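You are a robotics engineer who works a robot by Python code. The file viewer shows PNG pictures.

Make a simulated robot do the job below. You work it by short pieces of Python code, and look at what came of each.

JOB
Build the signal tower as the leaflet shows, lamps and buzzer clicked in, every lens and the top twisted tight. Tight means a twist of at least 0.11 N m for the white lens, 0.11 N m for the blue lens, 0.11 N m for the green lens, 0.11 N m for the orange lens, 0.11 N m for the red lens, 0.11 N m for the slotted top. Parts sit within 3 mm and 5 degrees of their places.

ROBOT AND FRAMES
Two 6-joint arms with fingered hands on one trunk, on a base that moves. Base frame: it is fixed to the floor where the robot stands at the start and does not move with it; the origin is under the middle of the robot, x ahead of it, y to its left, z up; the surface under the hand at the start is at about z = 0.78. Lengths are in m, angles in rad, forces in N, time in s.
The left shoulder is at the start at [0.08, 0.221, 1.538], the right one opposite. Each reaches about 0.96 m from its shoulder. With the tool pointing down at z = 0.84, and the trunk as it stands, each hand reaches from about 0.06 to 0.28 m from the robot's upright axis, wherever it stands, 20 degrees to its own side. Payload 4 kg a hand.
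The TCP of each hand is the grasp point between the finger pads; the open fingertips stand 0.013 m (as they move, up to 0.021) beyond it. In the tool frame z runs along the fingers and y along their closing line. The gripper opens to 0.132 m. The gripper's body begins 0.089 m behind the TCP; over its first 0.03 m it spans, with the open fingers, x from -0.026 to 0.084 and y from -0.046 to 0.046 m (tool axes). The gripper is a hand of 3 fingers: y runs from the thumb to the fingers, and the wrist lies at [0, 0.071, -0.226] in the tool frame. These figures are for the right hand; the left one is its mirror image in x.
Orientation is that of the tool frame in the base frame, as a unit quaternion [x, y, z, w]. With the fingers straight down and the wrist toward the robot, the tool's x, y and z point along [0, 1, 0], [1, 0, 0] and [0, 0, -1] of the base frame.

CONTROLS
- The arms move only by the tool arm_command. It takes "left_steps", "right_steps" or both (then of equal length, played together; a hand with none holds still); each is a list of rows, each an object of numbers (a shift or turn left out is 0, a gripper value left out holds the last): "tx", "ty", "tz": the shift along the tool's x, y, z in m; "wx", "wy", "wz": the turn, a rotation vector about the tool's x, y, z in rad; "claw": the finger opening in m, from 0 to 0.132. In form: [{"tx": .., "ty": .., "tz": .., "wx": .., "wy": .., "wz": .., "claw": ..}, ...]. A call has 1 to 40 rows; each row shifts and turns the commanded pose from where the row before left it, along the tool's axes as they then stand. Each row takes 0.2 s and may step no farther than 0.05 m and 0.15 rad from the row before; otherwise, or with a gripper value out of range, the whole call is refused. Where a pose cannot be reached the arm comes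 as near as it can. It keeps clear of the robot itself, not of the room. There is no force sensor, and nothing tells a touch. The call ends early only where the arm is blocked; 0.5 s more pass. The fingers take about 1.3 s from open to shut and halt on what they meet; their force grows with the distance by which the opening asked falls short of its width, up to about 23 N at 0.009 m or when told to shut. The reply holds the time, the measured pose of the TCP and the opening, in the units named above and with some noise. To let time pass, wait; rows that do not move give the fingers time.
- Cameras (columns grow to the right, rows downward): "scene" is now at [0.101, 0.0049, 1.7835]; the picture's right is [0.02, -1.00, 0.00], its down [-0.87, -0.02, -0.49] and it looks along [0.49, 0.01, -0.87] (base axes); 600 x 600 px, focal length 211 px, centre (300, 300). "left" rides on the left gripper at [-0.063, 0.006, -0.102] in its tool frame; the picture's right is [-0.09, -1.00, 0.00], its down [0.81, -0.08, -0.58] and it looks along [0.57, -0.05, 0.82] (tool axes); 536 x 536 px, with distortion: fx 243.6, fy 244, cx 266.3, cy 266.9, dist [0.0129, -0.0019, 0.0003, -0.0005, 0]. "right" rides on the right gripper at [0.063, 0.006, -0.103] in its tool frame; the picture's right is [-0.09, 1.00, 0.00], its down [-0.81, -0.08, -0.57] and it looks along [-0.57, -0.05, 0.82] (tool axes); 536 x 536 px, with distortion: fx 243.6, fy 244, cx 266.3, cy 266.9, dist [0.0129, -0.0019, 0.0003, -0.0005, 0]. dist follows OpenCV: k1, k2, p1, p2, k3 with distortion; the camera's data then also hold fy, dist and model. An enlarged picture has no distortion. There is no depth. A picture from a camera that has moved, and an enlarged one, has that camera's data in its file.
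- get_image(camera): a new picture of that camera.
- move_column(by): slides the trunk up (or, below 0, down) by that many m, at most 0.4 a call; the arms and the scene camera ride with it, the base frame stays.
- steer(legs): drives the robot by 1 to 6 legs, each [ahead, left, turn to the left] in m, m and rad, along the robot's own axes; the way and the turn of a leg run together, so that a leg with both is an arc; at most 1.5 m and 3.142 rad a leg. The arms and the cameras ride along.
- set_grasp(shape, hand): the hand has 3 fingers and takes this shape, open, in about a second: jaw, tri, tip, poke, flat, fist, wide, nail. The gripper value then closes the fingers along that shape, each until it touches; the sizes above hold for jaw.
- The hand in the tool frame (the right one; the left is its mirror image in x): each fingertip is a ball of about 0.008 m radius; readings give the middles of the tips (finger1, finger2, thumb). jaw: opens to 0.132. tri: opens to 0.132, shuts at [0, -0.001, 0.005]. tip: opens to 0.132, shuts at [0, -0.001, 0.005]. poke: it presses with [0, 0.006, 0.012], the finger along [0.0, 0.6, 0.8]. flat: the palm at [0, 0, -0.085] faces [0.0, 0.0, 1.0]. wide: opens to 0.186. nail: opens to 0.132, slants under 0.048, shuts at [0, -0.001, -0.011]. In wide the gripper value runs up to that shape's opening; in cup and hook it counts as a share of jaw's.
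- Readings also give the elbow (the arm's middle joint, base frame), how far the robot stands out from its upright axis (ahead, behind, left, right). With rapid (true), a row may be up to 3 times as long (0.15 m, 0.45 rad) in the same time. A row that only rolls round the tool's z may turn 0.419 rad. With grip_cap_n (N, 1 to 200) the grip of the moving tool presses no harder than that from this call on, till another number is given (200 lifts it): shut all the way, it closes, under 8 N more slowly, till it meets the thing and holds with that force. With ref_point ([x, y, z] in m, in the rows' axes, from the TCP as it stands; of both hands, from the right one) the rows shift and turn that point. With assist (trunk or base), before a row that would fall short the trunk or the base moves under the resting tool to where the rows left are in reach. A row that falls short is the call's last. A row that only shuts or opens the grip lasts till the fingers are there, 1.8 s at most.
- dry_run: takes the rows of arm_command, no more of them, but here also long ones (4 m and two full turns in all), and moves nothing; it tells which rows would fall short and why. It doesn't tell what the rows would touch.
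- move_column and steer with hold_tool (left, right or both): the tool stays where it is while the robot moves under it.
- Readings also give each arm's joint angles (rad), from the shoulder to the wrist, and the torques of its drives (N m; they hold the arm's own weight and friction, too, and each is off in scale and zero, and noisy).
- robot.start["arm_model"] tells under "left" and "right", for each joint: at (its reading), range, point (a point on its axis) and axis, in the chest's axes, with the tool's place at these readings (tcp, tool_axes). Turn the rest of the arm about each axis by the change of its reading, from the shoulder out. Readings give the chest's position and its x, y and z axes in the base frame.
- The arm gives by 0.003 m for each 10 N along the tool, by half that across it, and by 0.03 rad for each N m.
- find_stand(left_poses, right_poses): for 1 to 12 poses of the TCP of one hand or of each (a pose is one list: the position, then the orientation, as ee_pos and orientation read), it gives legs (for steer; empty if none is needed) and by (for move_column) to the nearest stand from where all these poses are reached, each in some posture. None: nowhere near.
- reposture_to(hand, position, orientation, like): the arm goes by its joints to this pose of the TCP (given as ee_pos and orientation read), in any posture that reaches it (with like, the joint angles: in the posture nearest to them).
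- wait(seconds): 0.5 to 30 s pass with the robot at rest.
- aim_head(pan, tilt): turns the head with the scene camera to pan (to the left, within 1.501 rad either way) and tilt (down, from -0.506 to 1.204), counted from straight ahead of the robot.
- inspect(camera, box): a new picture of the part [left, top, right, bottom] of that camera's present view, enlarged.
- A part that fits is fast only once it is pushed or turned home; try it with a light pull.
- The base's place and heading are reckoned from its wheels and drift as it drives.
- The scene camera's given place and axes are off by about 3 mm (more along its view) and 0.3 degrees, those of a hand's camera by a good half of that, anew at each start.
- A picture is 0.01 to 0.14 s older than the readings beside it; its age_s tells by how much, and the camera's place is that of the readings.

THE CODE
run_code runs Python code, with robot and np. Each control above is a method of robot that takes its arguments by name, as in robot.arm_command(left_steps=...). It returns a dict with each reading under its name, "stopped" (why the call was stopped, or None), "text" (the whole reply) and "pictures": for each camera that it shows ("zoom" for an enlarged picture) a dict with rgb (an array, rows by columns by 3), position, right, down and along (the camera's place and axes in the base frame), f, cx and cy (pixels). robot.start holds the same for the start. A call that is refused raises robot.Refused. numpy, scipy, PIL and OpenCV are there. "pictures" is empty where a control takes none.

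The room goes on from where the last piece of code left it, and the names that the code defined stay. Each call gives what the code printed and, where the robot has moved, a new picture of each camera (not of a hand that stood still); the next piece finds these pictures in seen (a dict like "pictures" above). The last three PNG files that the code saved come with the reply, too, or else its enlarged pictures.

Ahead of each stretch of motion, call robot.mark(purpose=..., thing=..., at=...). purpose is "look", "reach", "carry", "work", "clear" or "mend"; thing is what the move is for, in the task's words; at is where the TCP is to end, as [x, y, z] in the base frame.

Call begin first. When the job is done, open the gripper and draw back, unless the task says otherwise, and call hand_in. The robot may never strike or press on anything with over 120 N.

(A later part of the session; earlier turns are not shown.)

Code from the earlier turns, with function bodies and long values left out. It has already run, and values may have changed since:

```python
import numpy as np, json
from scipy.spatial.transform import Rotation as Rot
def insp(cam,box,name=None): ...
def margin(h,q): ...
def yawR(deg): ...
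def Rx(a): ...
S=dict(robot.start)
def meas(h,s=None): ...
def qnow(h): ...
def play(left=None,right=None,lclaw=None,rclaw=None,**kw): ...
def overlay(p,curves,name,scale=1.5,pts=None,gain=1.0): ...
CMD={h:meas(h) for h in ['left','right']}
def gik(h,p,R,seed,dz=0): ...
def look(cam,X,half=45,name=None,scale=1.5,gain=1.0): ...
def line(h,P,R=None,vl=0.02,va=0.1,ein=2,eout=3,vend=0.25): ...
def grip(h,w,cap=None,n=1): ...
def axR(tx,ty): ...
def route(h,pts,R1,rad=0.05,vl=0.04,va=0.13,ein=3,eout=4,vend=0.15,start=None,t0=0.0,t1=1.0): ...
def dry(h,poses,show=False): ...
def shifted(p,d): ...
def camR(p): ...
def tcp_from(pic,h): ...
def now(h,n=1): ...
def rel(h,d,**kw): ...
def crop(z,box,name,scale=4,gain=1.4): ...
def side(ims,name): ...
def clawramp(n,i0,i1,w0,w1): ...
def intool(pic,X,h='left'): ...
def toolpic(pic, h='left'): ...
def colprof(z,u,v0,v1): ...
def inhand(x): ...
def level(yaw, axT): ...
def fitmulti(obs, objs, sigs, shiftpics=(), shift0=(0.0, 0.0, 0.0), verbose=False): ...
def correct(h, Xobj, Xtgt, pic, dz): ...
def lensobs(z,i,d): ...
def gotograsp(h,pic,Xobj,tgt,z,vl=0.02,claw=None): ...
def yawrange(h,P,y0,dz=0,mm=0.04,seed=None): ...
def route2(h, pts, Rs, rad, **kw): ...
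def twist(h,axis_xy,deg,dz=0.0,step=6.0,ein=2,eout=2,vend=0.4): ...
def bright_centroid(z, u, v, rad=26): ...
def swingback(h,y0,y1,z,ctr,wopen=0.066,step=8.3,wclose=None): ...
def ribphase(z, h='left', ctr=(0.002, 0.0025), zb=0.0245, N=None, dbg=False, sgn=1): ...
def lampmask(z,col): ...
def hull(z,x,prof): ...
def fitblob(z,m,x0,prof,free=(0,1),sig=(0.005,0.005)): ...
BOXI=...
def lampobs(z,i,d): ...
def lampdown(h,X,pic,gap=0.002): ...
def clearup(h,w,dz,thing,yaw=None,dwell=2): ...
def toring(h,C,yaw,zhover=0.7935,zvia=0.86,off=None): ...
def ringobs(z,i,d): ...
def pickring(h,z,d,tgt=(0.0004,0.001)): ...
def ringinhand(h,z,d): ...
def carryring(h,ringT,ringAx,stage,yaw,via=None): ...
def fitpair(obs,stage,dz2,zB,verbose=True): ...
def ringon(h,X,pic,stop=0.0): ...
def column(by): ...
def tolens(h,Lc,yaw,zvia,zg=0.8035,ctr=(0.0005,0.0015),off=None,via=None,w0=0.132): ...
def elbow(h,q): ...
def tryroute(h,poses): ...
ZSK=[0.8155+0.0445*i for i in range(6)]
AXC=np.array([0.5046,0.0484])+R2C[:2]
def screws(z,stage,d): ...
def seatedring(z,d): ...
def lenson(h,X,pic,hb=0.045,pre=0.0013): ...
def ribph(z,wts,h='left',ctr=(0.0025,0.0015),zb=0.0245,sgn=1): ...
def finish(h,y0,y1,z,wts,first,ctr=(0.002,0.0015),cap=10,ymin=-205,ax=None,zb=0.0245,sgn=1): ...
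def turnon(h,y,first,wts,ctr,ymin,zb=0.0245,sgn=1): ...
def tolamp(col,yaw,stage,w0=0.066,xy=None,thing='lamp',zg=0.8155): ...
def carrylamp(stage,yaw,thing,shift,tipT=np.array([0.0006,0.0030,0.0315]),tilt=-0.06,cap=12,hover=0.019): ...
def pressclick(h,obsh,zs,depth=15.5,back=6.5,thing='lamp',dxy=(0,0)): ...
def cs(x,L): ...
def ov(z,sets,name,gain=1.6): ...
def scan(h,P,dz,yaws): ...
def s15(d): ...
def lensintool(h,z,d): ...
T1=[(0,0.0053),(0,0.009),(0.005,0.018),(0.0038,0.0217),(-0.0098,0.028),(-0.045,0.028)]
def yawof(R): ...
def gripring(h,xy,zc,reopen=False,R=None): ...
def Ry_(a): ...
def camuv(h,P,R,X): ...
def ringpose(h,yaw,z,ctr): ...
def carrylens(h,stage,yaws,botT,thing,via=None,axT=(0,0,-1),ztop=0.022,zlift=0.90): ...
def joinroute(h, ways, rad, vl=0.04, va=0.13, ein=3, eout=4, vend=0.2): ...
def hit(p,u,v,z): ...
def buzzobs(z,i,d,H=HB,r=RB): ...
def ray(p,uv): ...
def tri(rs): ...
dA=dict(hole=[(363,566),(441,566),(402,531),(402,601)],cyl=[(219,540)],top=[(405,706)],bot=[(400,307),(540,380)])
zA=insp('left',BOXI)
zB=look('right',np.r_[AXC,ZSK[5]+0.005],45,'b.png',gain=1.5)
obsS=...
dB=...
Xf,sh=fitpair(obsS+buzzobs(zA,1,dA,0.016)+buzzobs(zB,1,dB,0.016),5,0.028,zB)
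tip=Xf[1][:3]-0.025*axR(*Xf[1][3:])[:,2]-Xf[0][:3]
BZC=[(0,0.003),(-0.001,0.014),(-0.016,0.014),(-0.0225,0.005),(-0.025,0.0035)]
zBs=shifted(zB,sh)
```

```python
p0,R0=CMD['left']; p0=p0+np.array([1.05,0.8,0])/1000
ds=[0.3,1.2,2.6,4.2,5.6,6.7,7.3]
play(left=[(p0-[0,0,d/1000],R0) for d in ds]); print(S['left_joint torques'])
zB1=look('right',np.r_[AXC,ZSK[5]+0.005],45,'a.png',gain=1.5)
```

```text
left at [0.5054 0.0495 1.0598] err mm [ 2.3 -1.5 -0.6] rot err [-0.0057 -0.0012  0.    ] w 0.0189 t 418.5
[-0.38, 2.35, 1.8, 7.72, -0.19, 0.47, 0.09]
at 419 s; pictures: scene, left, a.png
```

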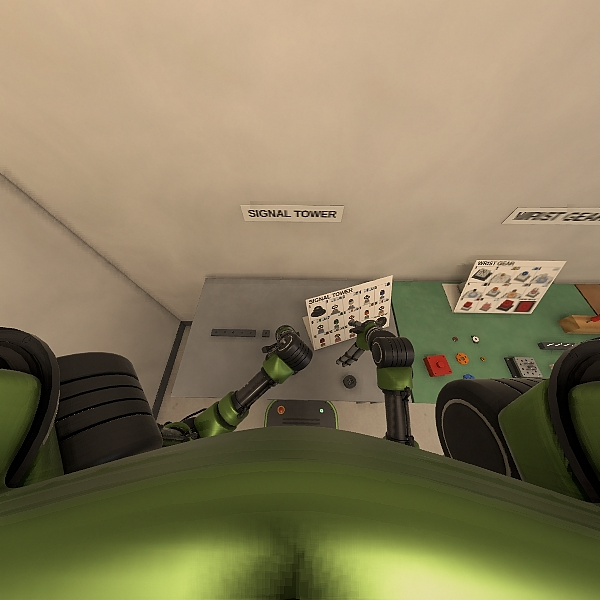

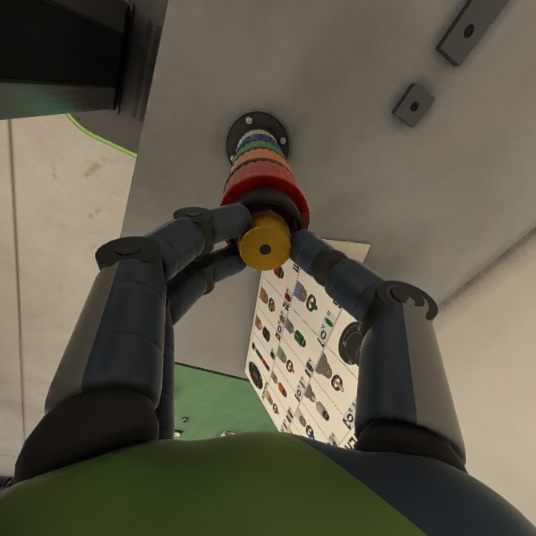

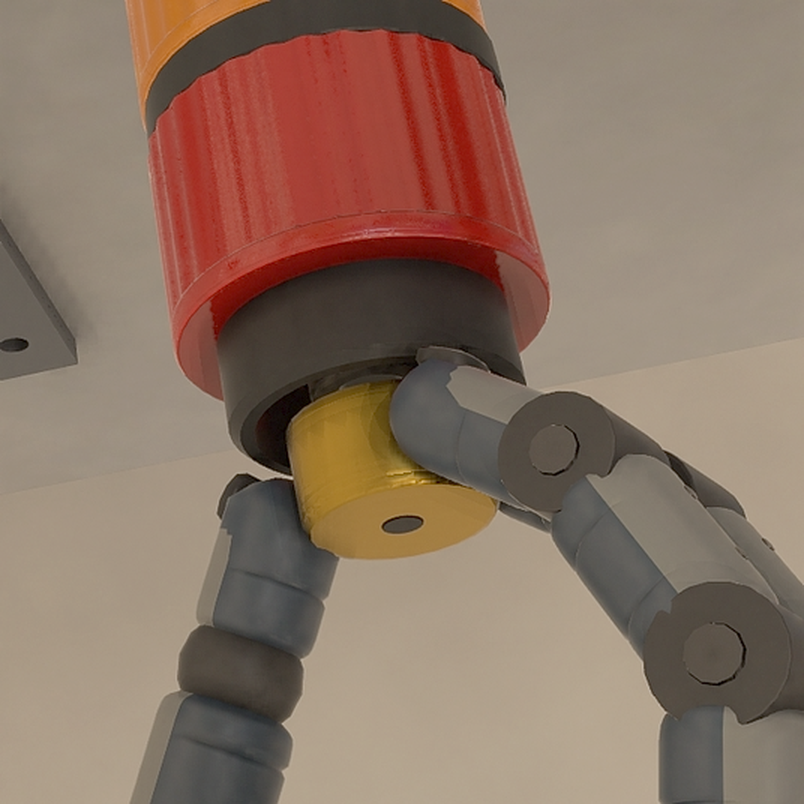

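```python
grip('left',0.027,cap=200)
zA=insp('left',BOXI); overlay(zA,[],'a.png',gain=1.4); zB=look('right',np.r_[AXC,ZSK[5]+0.005],45,'b.png',gain=1.5)
```

```text
left grip w 0.0248 tips [[-0.0119, 0.0219, 0.0062], [0.0123, 0.0214, 0.0057], [-0.0001, -0.0226, 0.0051]] at [0.5051 0.0497 1.0586] err [ 2.  -1.3 -1.8] t 420.0
at 420 s; pictures: scene, left, a.png, b.png
```

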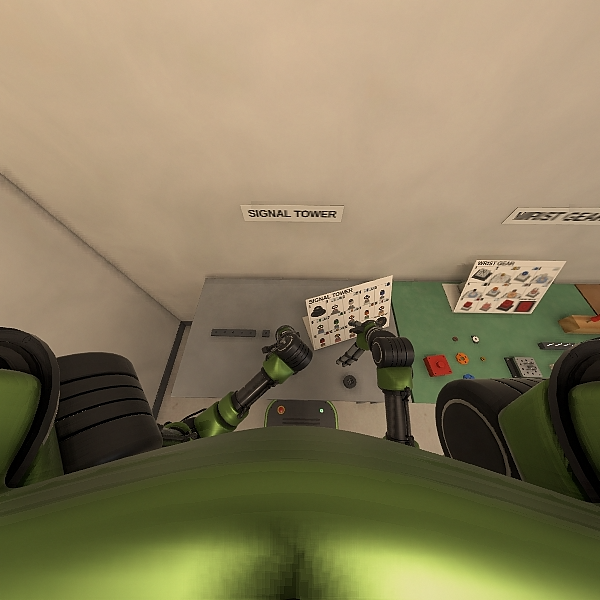

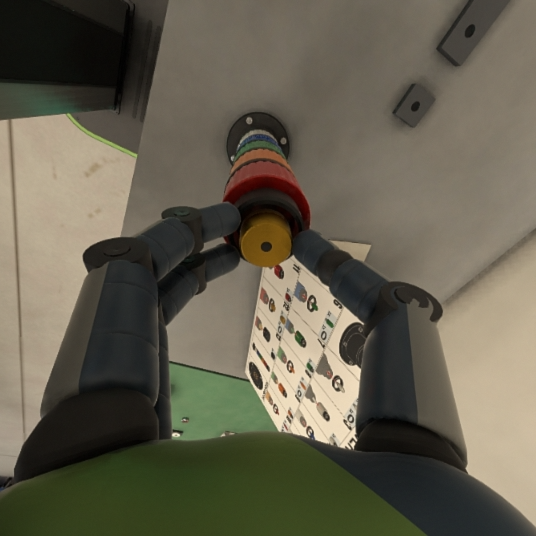

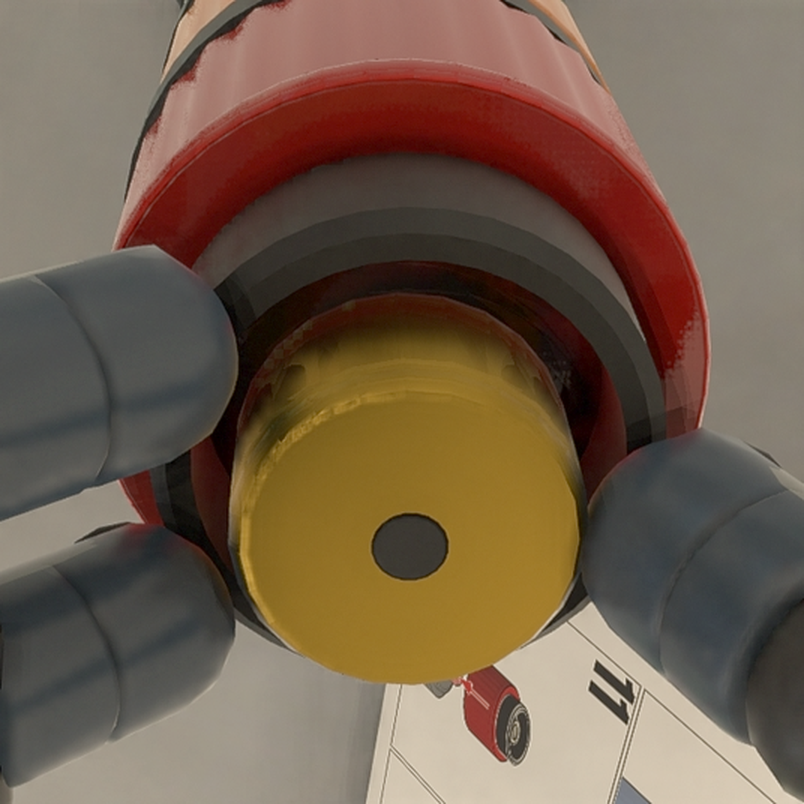

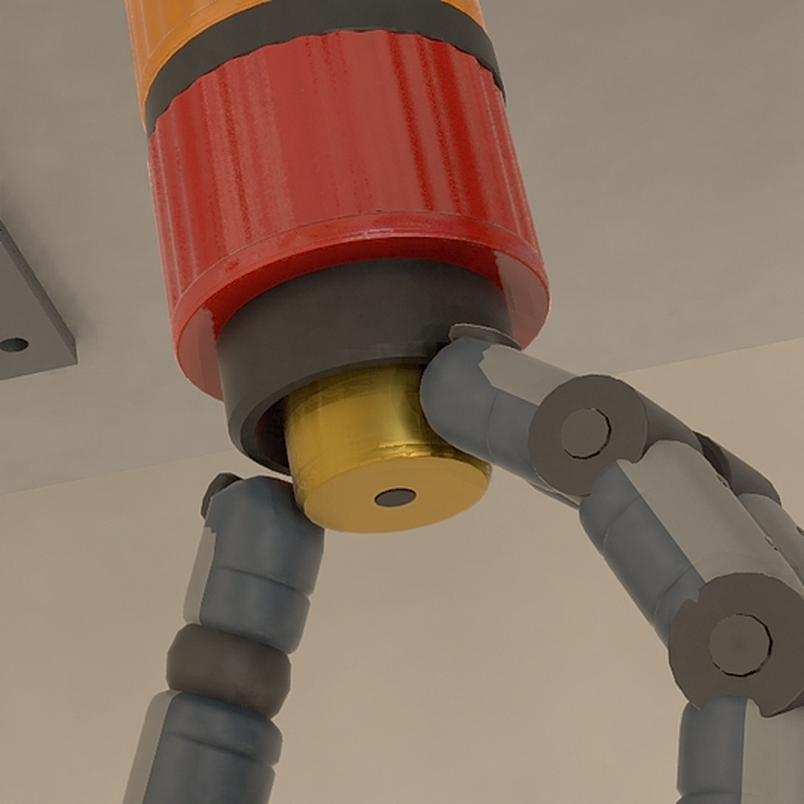

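```python
obsS=lensobs(zA,0,dict(rimin=[(415,261),(627,440)],rimout=[(415,207),(667,430)],neckb=[(410,152)],sh=[(710,350)]))
obsS+=lensobs(zB,0,dict(rimout=[(226,425)],neckb=[(378,259)],sh=[(174,345),(551,302)]))
dA=dict(hole=[(372,547),(448,547),(410,513),(410,580)],cyl=[(229,525),(585,520)],top=[(412,684)],bot=[(400,292)])
dB=dict(c=[(395,497)],top=[(385,533),(395,457)],cyl=[(296,497),(492,478)])
Xf,sh=fitpair(obsS+buzzobs(zA,1,dA,0.016)+buzzobs(zB,1,dB,0.016),5,0.018,zB,verbose=False)
pc,Rc=tcp_from(zA,'left'); topC=CMD['left'][0]+(Xf[1][:3]-pc); print('top in CMD',topC,'in tool',intool(zA,Xf[1][:3]))
Rp_=yawR(-158); Pp_=topC-Rp_@[0.001,0.0005,0.0245]
robot.mark(purpose='work',thing='buzzer',at=(Pp_-[0,0,0.01]).tolist())
poses=line('left',Pp_,Rp_,vl=0.007,ein=2,eout=2,vend=0.4); n_=len(poses); poses+=[poses[-1]]*2
play(left=poses,lclaw=[None]*(n_-1)+[0.0],grip_cap_n=12); print(S['left_fingertips'],S['left_joint torques'])
zA=insp('left',BOXI); overlay(zA,[],'a.png',gain=1.4); zB=look('right',np.r_[AXC,ZSK[5]+0.005],45,'b.png',gain=1.5)
```

```text
rms 0.79 shift [-0.0014 -0.0028 -0.0043]
[[ 0.5057  0.0484  1.0332  0.0016 -0.0014]
 [ 0.5052  0.048   1.0513  0.0459 -0.0024]] offset mm [-0.5261 -0.4143 18.0881]
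top in CMD [0.5033 0.0501 1.0534] in tool [0.0009 0.0005 0.0071]
left at [0.5049 0.0495 1.0751] err mm [ 1.5 -1.7 -2.8] rot err [-0.      0.     -0.0025] w 0.0001 t 421.8
[[-0.0122, 0.0045, 0.0053], [0.0123, 0.0051, 0.0049], [0.0, -0.0057, 0.0045]] [0.71, 3.42, 1.33, 8.05, -0.28, 0.54, -0.14]
at 422 s; pictures: scene, left, a.png, b.png
```

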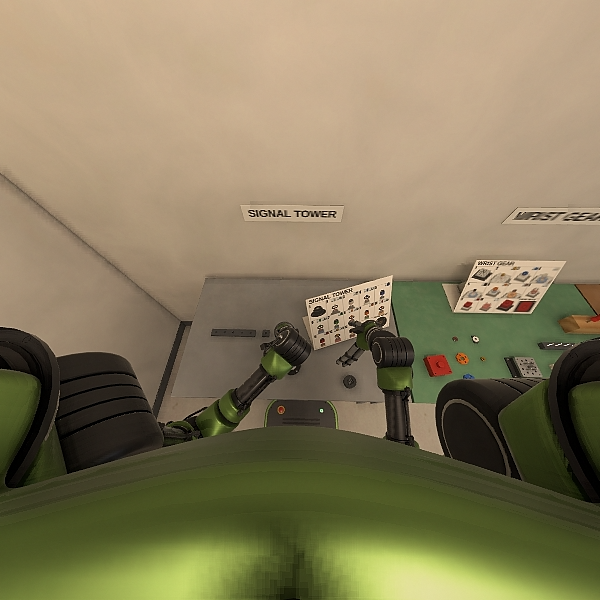

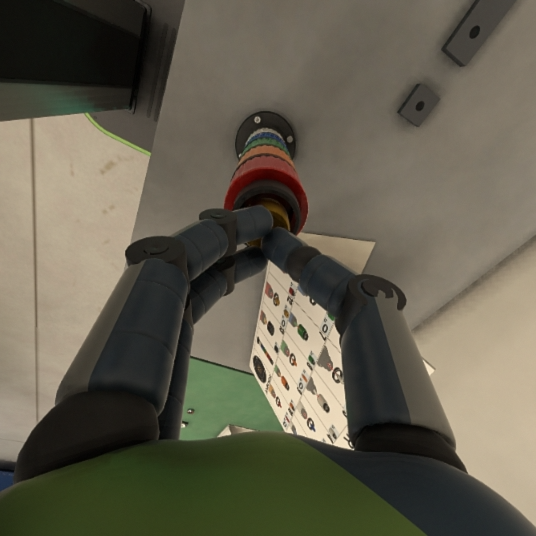

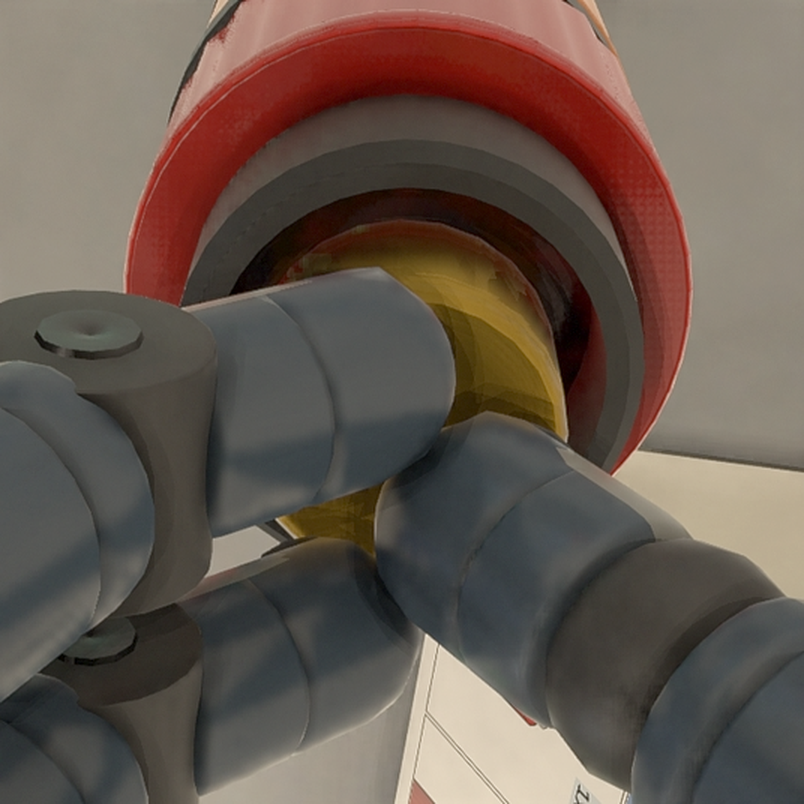

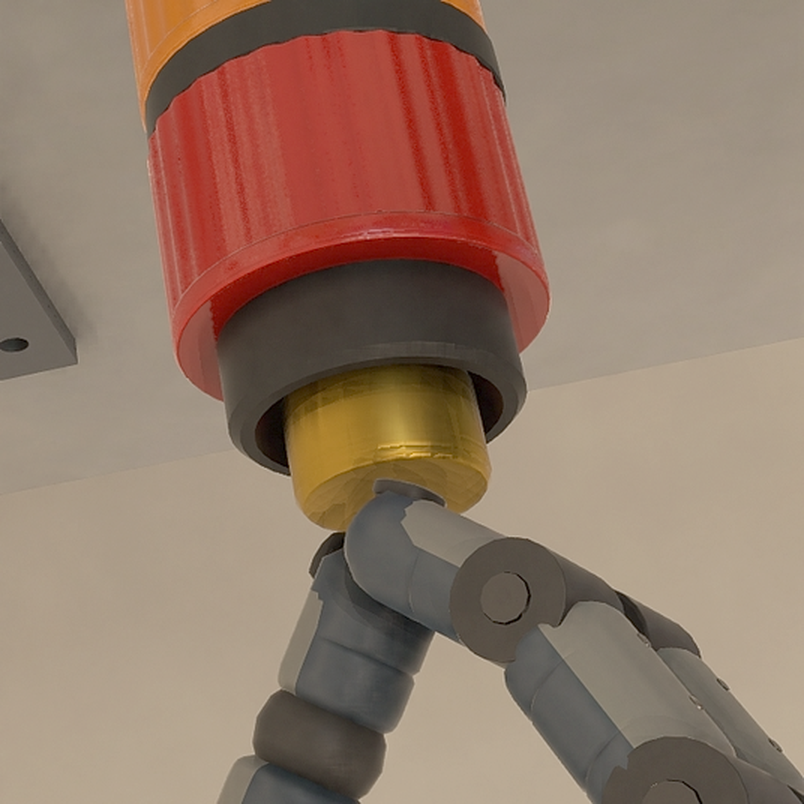

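```python
p0,R0=CMD['left']; e0=np.mean([now('left')[0][2]-p0[2] for _ in range(3)])
ds=[0.8,2.3,4,5.6,7.1,8.5,9.6,10.3,10.3]
play(left=[(p0-[0,0,d/1000],R0) for d in ds]); print(S['left_joint torques'],S['left_fingertips'])
e1=np.mean([now('left')[0][2]-CMD['left'][0][2] for _ in range(3)]); print('deflection mm',(e1-e0)*1000)
zB2=look('right',np.r_[AXC,ZSK[5]+0.005],45,'b.png',gain=1.5)
```

```text
left at [0.5069 0.0509 1.0692] err mm [ 3.5 -0.3  1.6] rot err [-0.0006 -0.0044 -0.0014] w 0.0001 t 423.8
[-0.15, 0.86, 1.37, 5.63, 0.22, 0.21, 0.14] [[-0.0119, 0.0023, 0.0039], [0.012, 0.0023, 0.0038], [0.0008, -0.0027, 0.0028]]
deflection mm 3.2342269204157503
at 424 s; pictures: scene, left, b.png
```

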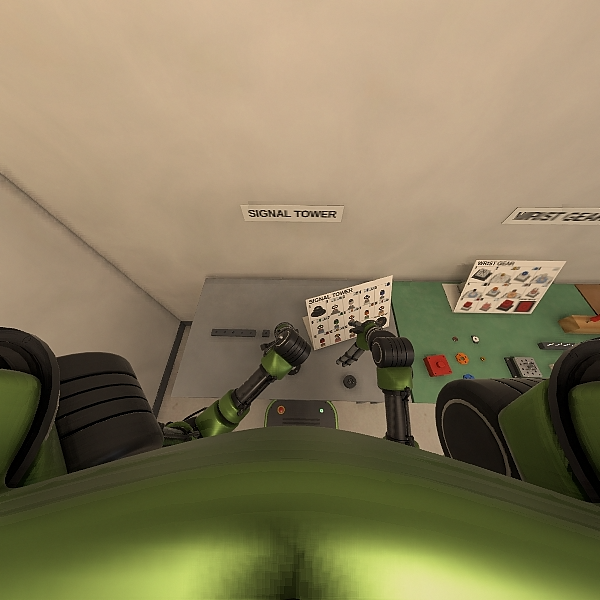

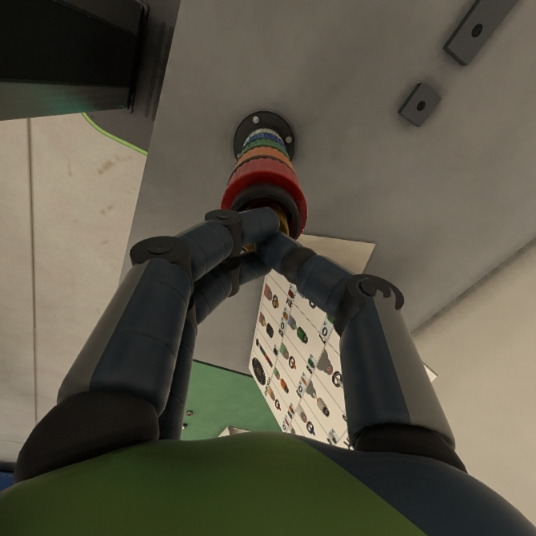

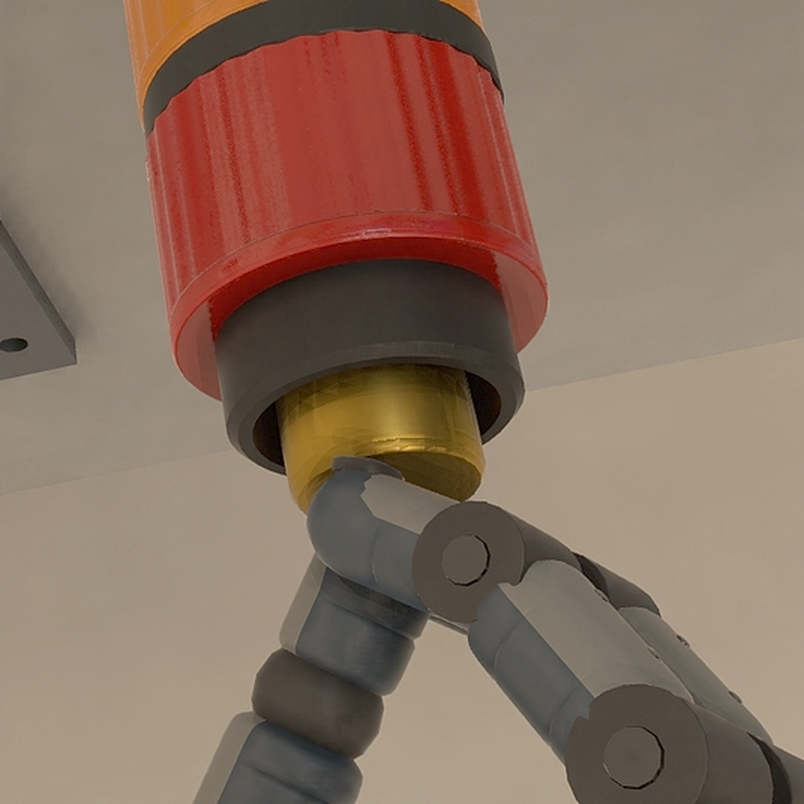

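```python
p1=CMD['left'][0].copy()
play(left=[(p1-[0,0,0.0007],R0),(p1-[0,0,0.0013],R0)]); print(S['left_joint torques'],S['left_fingertips'])
e1=np.mean([now('left')[0][2]-CMD['left'][0][2] for _ in range(3)]); print('deflection mm',(e1-e0)*1000)
zB3=look('right',np.r_[AXC,ZSK[5]+0.005],45,'a.png',gain=1.5)
# back up 3 mm clear, opening; then down beside the body
seatC=topC-[0,0,0.002]
Pup=np.r_[p1[:2],seatC[2]+0.0235]; Rq=yawR(-158)@Rx(-0.0); Pq=np.r_[AXC+[0.0005,-0.0002],seatC[2]]-Rq@[0.001,0.0025,0.0085]
poses=[(np.r_[p1[:2],p1[2]+0.001],R0),(np.r_[p1[:2],p1[2]+0.005],R0),(Pup,R0),(Pup,R0),(Pup,R0),(0.5*(Pup+Pq)+[0,0,0.005],Rq),(0.5*(Pup+Pq),Rq),(Pq+[0,0,0.0025],Rq),(Pq,Rq)]
print(p1,Pup,Pq)
play(left=poses,lclaw=[None,None,0.034],grip_cap_n=200)
zA=insp('left',BOXI); zB=look('right',np.r_[AXC,ZSK[5]+0.005],45,'b.png',gain=1.5)
```

```text
left at [0.5069 0.0509 1.0692] err mm [ 3.5 -0.3  2.9] rot err [-0.0006 -0.0044 -0.0014] w 0.0001 t 424.3
[-0.24, 0.6, 1.44, 4.47, 0.27, 0.42, 0.28] [[-0.0119, 0.0023, 0.0039], [0.012, 0.0023, 0.0038], [0.0001, -0.0028, 0.0023]]
deflection mm 4.544180140842569
[0.5034 0.0512 1.0676] [0.5034 0.0512 1.0749] [0.5052 0.0521 1.0599]
Traceback (most recent call last):
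  File "code173", line 10, in <module>
    play(left=poses,lclaw=[None,None,0.034],grip_cap_n=200)
    ~~~~^^^^^^^^^^^^^^^^^^^^^^^^^^^^^^^^^^^^^^^^^^^^^^^^^^^
  File "code12", line 12, in play
    CMD[h]=ps[-1]; p,R=meas(h)
                       ~~~~^^^
  File "code8", line 5, in meas
    return np.array(s[h+'_ee_pos'],float),Rq(s[h+'_orientation'])
                                          ~~^^^^^^^^^^^^^^^^^^^^^
TypeError: 'numpy.ndarray' object is not callable
at 426 s; pictures: scene, left, a.png
```

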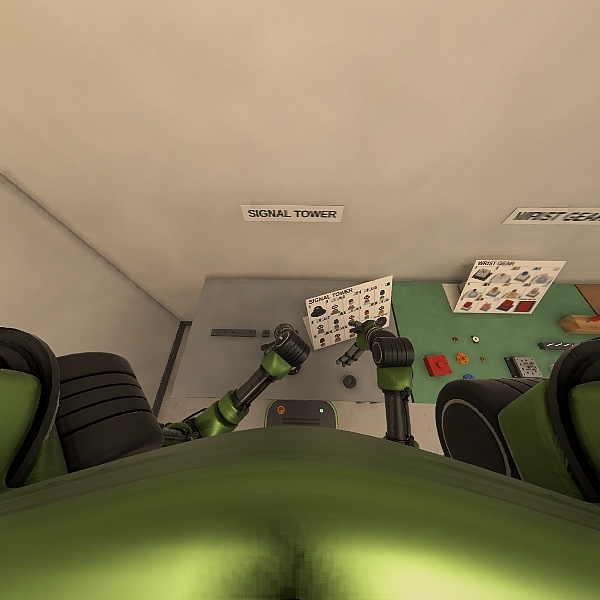

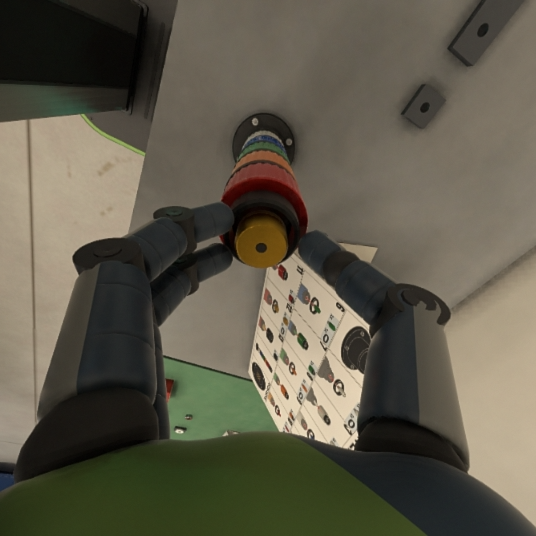

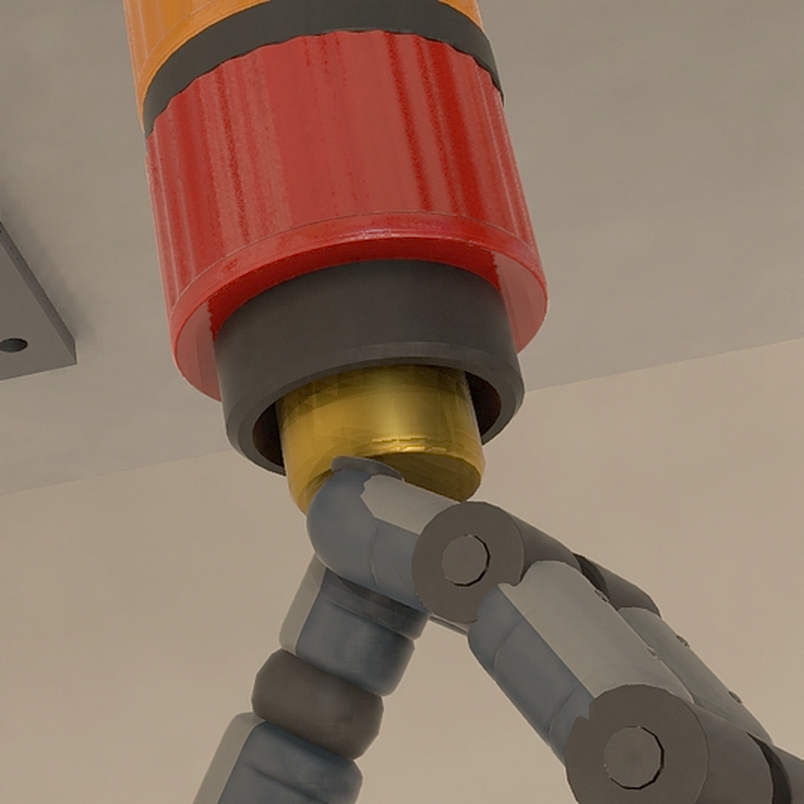

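```python
def Rq(q): return Rot.from_quat(q).as_matrix()
print(meas('left')[0],CMD['left'][0],S['left_width'],S['left_joint torques'])
zA=insp('left',BOXI); overlay(zA,[],'a.png',gain=1.4); zB=look('right',np.r_[AXC,ZSK[5]+0.005],45,'b.png',gain=1.5)
```

```text
[0.5076 0.0516 1.0572] [0.5052 0.0521 1.0599] 0.0335 [1.3, 2.42, 1.38, 8.61, -0.34, 0.54, 0.06]
at 426 s; pictures: a.png, b.png
```

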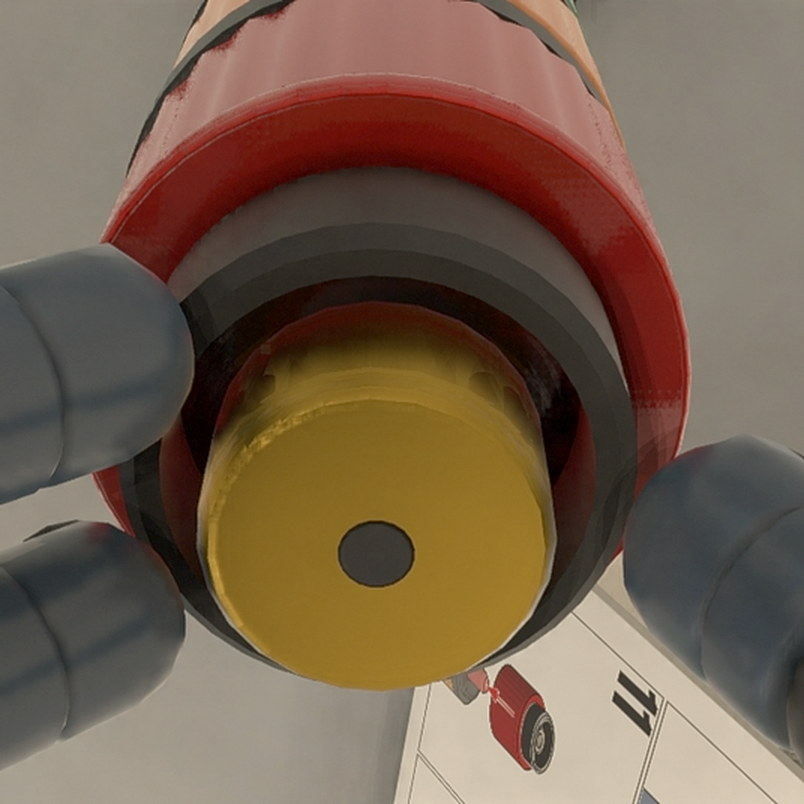

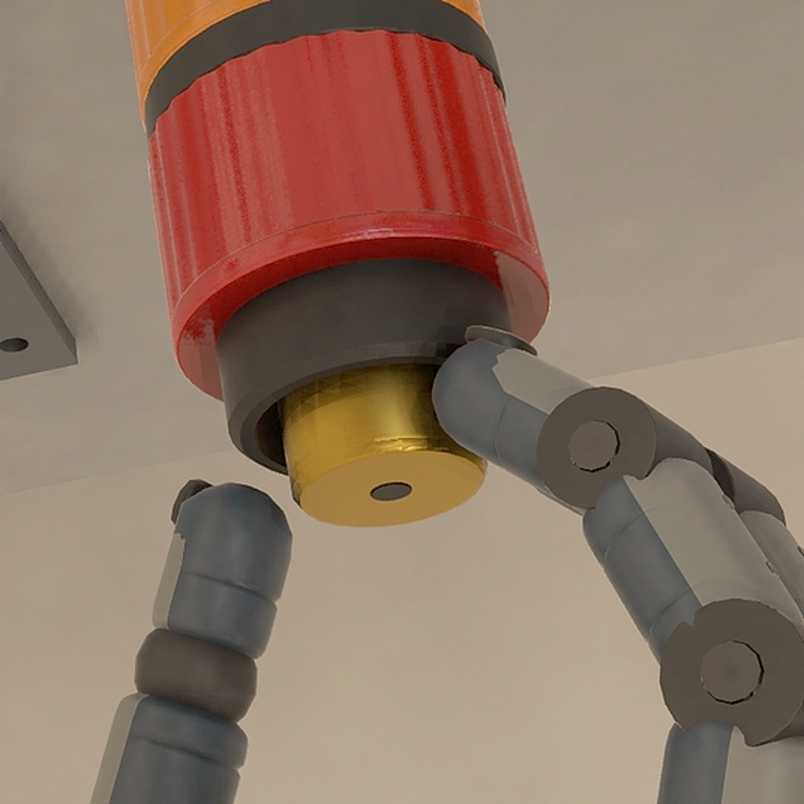

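```python
obsS=lensobs(zA,0,dict(rimin=[(380,276),(597,460),(160,480)],rimout=[(380,222),(638,450),(120,480)],neckb=[(378,167)],sh=[(691,365)]))
obsS+=lensobs(zB,0,dict(rimout=[(226,425)],neckb=[(378,259)],sh=[(174,345),(551,302)]))
dA=dict(hole=[(338,554),(414,554),(376,520),(376,588)],cyl=[(196,535),(555,530)],top=[(378,690)],bot=[(378,302)])
dB=dict(c=[(391,491)],top=[(380,527),(392,450)],cyl=[(292,491),(487,471)])
Xf,sh=fitpair(obsS+buzzobs(zA,1,dA,0.016)+buzzobs(zB,1,dB,0.016),5,0.016,zB,verbose=False)
vb=intool(zA,Xf[1][:3]); print('in tool',vb)
for n,a,b in [('thumb',(725,545),(237,540)),('finger2',(92,612),(488,395))]:
    X,e=tri([ray(zA,a),ray(shifted(zB,sh),b)]); print(n,'rel socket mm',(X-Xf[0][:3])*1000,'below top',(Xf[1][2]-X[2])*1000,e)
```

```text
rms 0.61 shift [-0.0016 -0.0013 -0.0032]
[[ 0.5056  0.0495  1.0346  0.0008 -0.0011]
 [ 0.5056  0.0495  1.0513 -0.0079 -0.0034]] offset mm [-0.0369  0.0315 16.6887]
in tool [0.0016 0.003  0.0068]
thumb rel socket mm [24.7818 12.13   14.5586] below top 2.130093221440088 [np.float64(0.24), np.float64(0.24)]
finger2 rel socket mm [-17.0526 -17.1803  13.4501] below top 3.2385975982258675 [np.float64(0.25), np.float64(0.25)]
at 426 s; pictures: none, as the robot has not moved
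```

```python
p0,R0=CMD['left']; Rt=yawR(-158)@Rx(-0.025); P=p0+R0@np.array([0.0004,0.0003,-0.0002])
play(left=[(P,Rt)]*5,lclaw=[0.0],grip_cap_n=12); print(S['left_fingertips'],S['left_joint torques'])
e0=np.mean([now('left')[0][2]-CMD['left'][0][2] for _ in range(3)])
box_=None; zB1=look('right',np.r_[AXC,ZSK[5]+0.005],45)
rel('left',[0,0,2.2],vl=0.001,ein=1,eout=1,vend=1); print(S['left_fingertips'],S['left_joint torques'])
e1=np.mean([now('left')[0][2]-CMD['left'][0][2] for _ in range(3)]); print('deflection mm',(e1-e0)*1000)
zB2=look('right',np.r_[AXC,ZSK[5]+0.005],45)
side([crop(z,(110,170,410,420),None,2.6,1.6) for z in (zB1,zB2)],'b.png')
```

```text
left at [0.5084 0.0521 1.0575] err mm [ 3.3  0.5 -2.6] rot err [ 0.0011 -0.0032 -0.0042] w 0.0223 t 428.0
[[-0.012, 0.0184, 0.0046], [0.0117, 0.0212, 0.0053], [-0.0005, -0.0168, 0.0029]] [0.12, 2.55, 1.53, 8.05, -0.38, 0.43, 0.02]
left at [0.508  0.0521 1.0579] err mm [ 2.9  0.5 -4.4] rot err [ 0.0011 -0.0032 -0.0042] w 0.0224 t 428.8
[[-0.012, 0.0184, 0.0046], [0.0126, 0.0194, 0.0051], [-0.0005, -0.0168, 0.0029]] [0.01, 2.44, 1.19, 8.86, -0.22, 0.32, -0.07]
deflection mm -1.826422090228208
Traceback (most recent call last):
  File "code176", line 8, in <module>
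    side([crop(z,(110,170,410,420),None,2.6,1.6) for z in (zB1,zB2)],'b.png')
          ~~~~^^^^^^^^^^^^^^^^^^^^^^^^^^^^^^^^^^
  File "code33", line 7, in crop
    im=Image.fromarray(a.astype(np.uint8)).crop(box); im=im.resize((im.width*scale,im.height*scale),Image.LANCZOS)
                                                         ~~~~~~~~~^^^^^^^^^^^^^^^^^^^^^^^^^^^^^^^^^^^^^^^^^^^^^^^^
TypeError: 'float' object cannot be interpreted as an integer
at 429 s; pictures: scene, left, 804_zoom.png, 810_zoom.png
```

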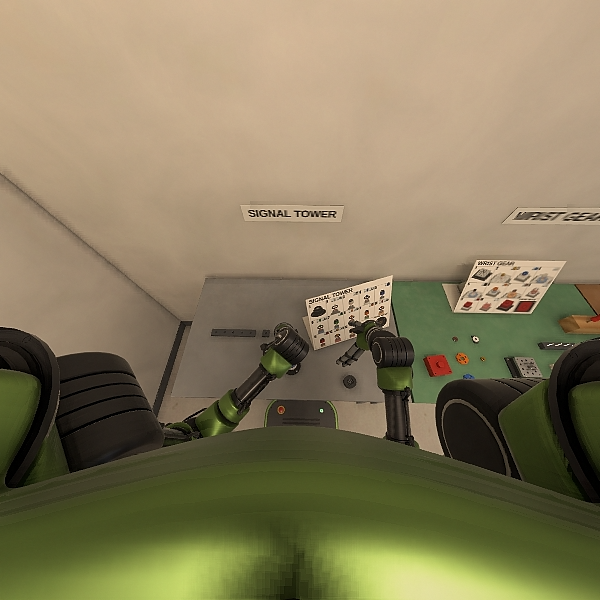

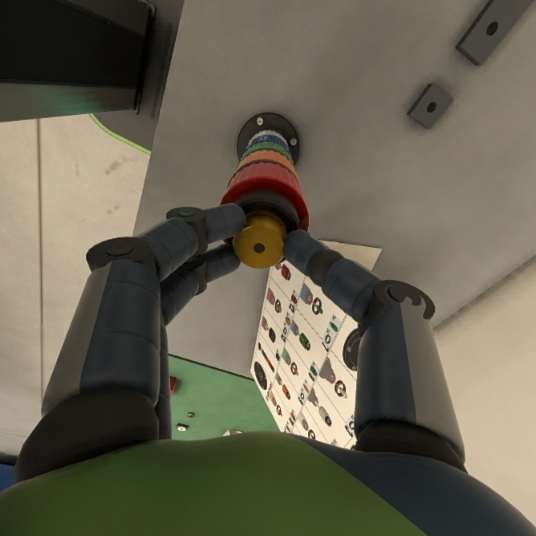

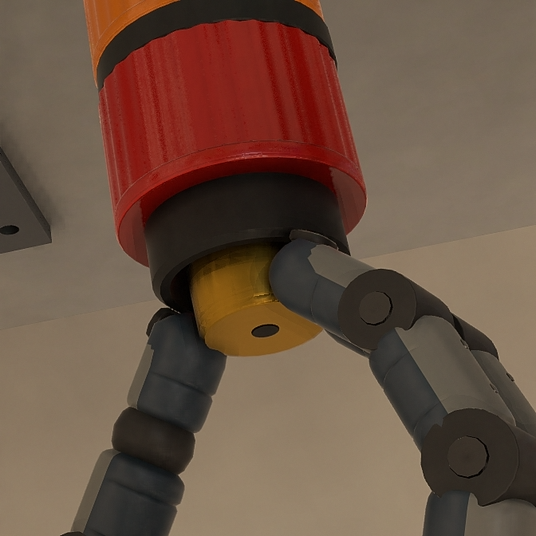

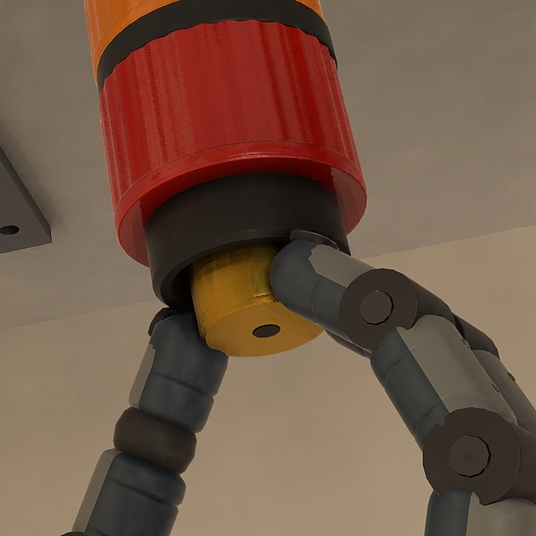

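```python
clearup('left',0.04,0.03,'buzzer',yaw=-156)
zB3=look('right',np.r_[AXC,ZSK[5]+0.005],45,'b.png',gain=1.5); zA=insp('left',BOXI); overlay(zA,[],'a.png',gain=1.4)
res_=[]; q0=qnow('left')
for x in (0.47,0.50,0.53,0.56):
  for y in (0.25,0.28):
    for z in (1.07,1.10,1.13,1.16):
      for yaw in (-125,-135,-145,-155):
        for ty in (0.1,0.2,0.35):
          for tx in (-0.6,-0.45,-0.3):
            R=yawR(yaw)@Ry_(ty)@Rx(tx); P=np.array([x,y,z]); uv,d,c=camuv('left',P,R,[0.505,0.05,1.05])
            if not(200<uv[0]<340 and 100<uv[1]<340): continue
            q,e=gik('left',P,R,q0)
            if e<1e-3 and margin('left',q)>0.12 and elbow('left',q)[1]>0.175: res_.append((round(float(np.linalg.norm(q-q0)),2),x,y,z,yaw,ty,tx,np.round(uv).tolist(),round(float(d),2),round(margin('left',q),2),round(float(elbow('left',q)[1]),3),np.round(c,2).tolist()))
res_.sort(key=lambda r:r[0]); print(len(res_))
for r_ in res_[:14]: print(r_)
```

```text
left at [0.5086 0.0505 1.0912] err mm [ 3.5 -1.1 -1.1] rot err [-0.0017  0.0011 -0.003 ] w 0.0401 t 431.4
43
(1.45, 0.47, 0.25, 1.1, -145, 0.1, -0.3, [202.0, 334.0], 0.31, 0.14, 0.187, [0.45, 0.32, 1.19])
(1.46, 0.47, 0.25, 1.13, -135, 0.1, -0.45, [208.0, 295.0], 0.33, 0.13, 0.193, [0.45, 0.33, 1.22])
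(1.48, 0.5, 0.25, 1.13, -145, 0.1, -0.45, [212.0, 297.0], 0.33, 0.14, 0.207, [0.49, 0.33, 1.22])
(1.52, 0.47, 0.25, 1.1, -145, 0.1, -0.45, [215.0, 330.0], 0.32, 0.18, 0.192, [0.46, 0.33, 1.19])
(1.53, 0.47, 0.25, 1.13, -145, 0.1, -0.45, [229.0, 313.0], 0.33, 0.15, 0.196, [0.46, 0.33, 1.22])
(1.54, 0.5, 0.25, 1.13, -145, 0.2, -0.3, [201.0, 288.0], 0.33, 0.12, 0.191, [0.47, 0.33, 1.21])
(1.55, 0.47, 0.25, 1.1, -135, 0.1, -0.6, [209.0, 306.0], 0.32, 0.13, 0.195, [0.46, 0.34, 1.18])
(1.56, 0.53, 0.25, 1.13, -145, 0.2, -0.45, [201.0, 270.0], 0.33, 0.17, 0.212, [0.52, 0.34, 1.21])
(1.6, 0.47, 0.25, 1.1, -135, 0.2, -0.45, [201.0, 299.0], 0.32, 0.19, 0.176, [0.44, 0.33, 1.18])
(1.6, 0.47, 0.25, 1.13, -135, 0.2, -0.45, [215.0, 283.0], 0.33, 0.12, 0.181, [0.44, 0.33, 1.21])
(1.6, 0.5, 0.25, 1.1, -145, 0.2, -0.45, [205.0, 301.0], 0.32, 0.18, 0.196, [0.49, 0.34, 1.18])
(1.61, 0.5, 0.25, 1.1, -135, 0.2, -0.6, [203.0, 278.0], 0.32, 0.17, 0.201, [0.48, 0.34, 1.17])
(1.61, 0.5, 0.25, 1.13, -145, 0.2, -0.45, [219.0, 285.0], 0.33, 0.18, 0.201, [0.49, 0.34, 1.21])
(1.62, 0.5, 0.28, 1.13, -145, 0.1, -0.45, [203.0, 305.0], 0.35, 0.12, 0.207, [0.49, 0.36, 1.22])
at 431 s; pictures: scene, left, b.png, a.png
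```

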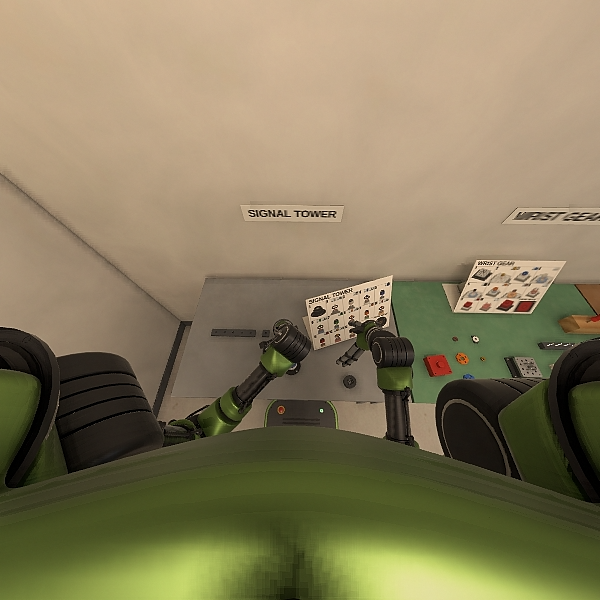

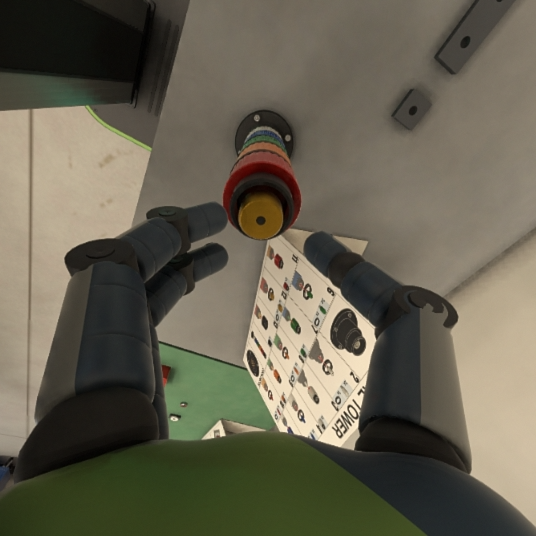

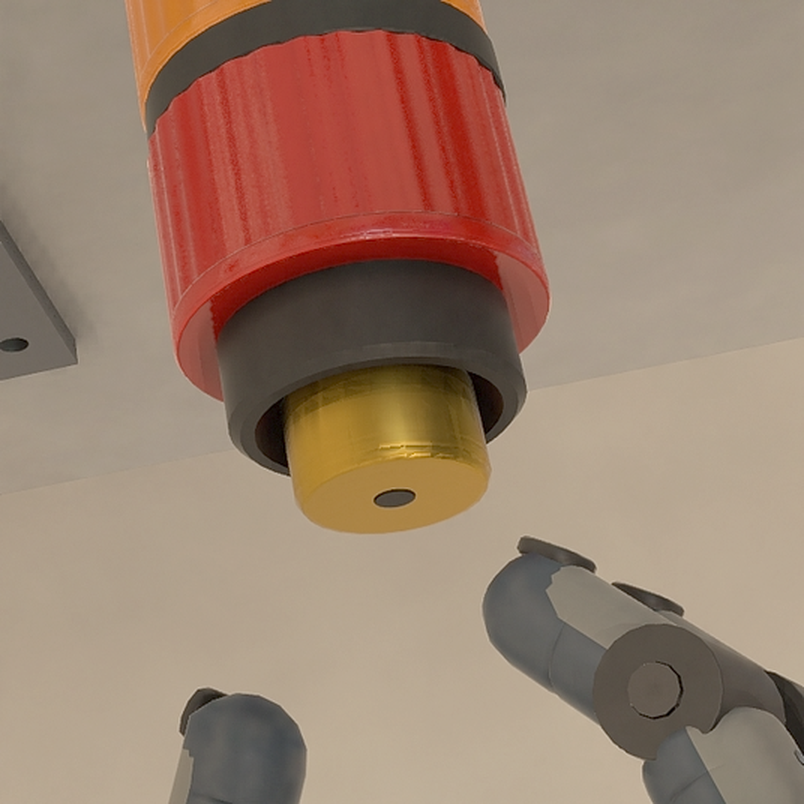

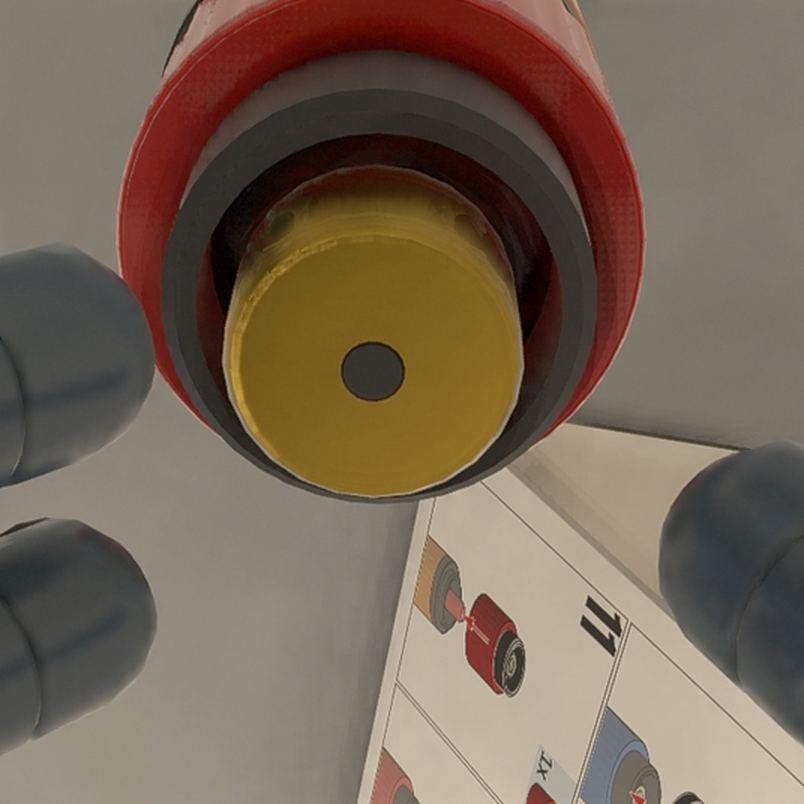

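```python
robot.mark(purpose='mend',thing='buzzer',at=[0.5034,0.0512,1.0665])
xy=np.array([0.5028,0.0508]); R0=yawR(-158)
poses=line('left',np.r_[xy,1.079],R0,vl=0.004,ein=1,eout=1,vend=0.6); poses=[CMD['left']]*1+poses
poses+=[(np.r_[xy,z],R0) for z in (1.0775,1.0758,1.074,1.0722,1.0705,1.069,1.0677,1.0667,1.0662,1.0662)]
play(left=poses,lclaw=[0.0],grip_cap_n=12); print(S['left_joint torques'],S['left_fingertips'])
zB4=look('right',np.r_[AXC,ZSK[5]+0.005],45,'a.png',gain=1.5)
robot.mark(purpose='clear',thing='buzzer',at=[0.503,0.051,1.09])
play(left=[(np.r_[xy,z],R0) for z in (1.0675,1.070,1.0735,1.079,1.085,1.089)])
zB5=look('right',np.r_[AXC,ZSK[5]+0.005],45,'b.png',gain=1.5)
```

```text
left at [0.5051 0.0503 1.0691] err mm [ 2.3 -0.5  2.9] rot err [-0.0028 -0.0005 -0.0042] w 0.0002 t 435.9
[1.08, 1.32, 1.69, 3.9, 0.15, 0.57, 0.12] [[-0.0121, 0.0012, 0.0036], [0.0118, 0.0013, 0.0036], [0.0, -0.0043, 0.0017]]
left at [0.5058 0.0504 1.0878] err mm [ 3.  -0.4 -1.2] rot err [-0.0033  0.0022 -0.0042] w 0.0002 t 437.5
at 438 s; pictures: scene, left, a.png, b.png
```

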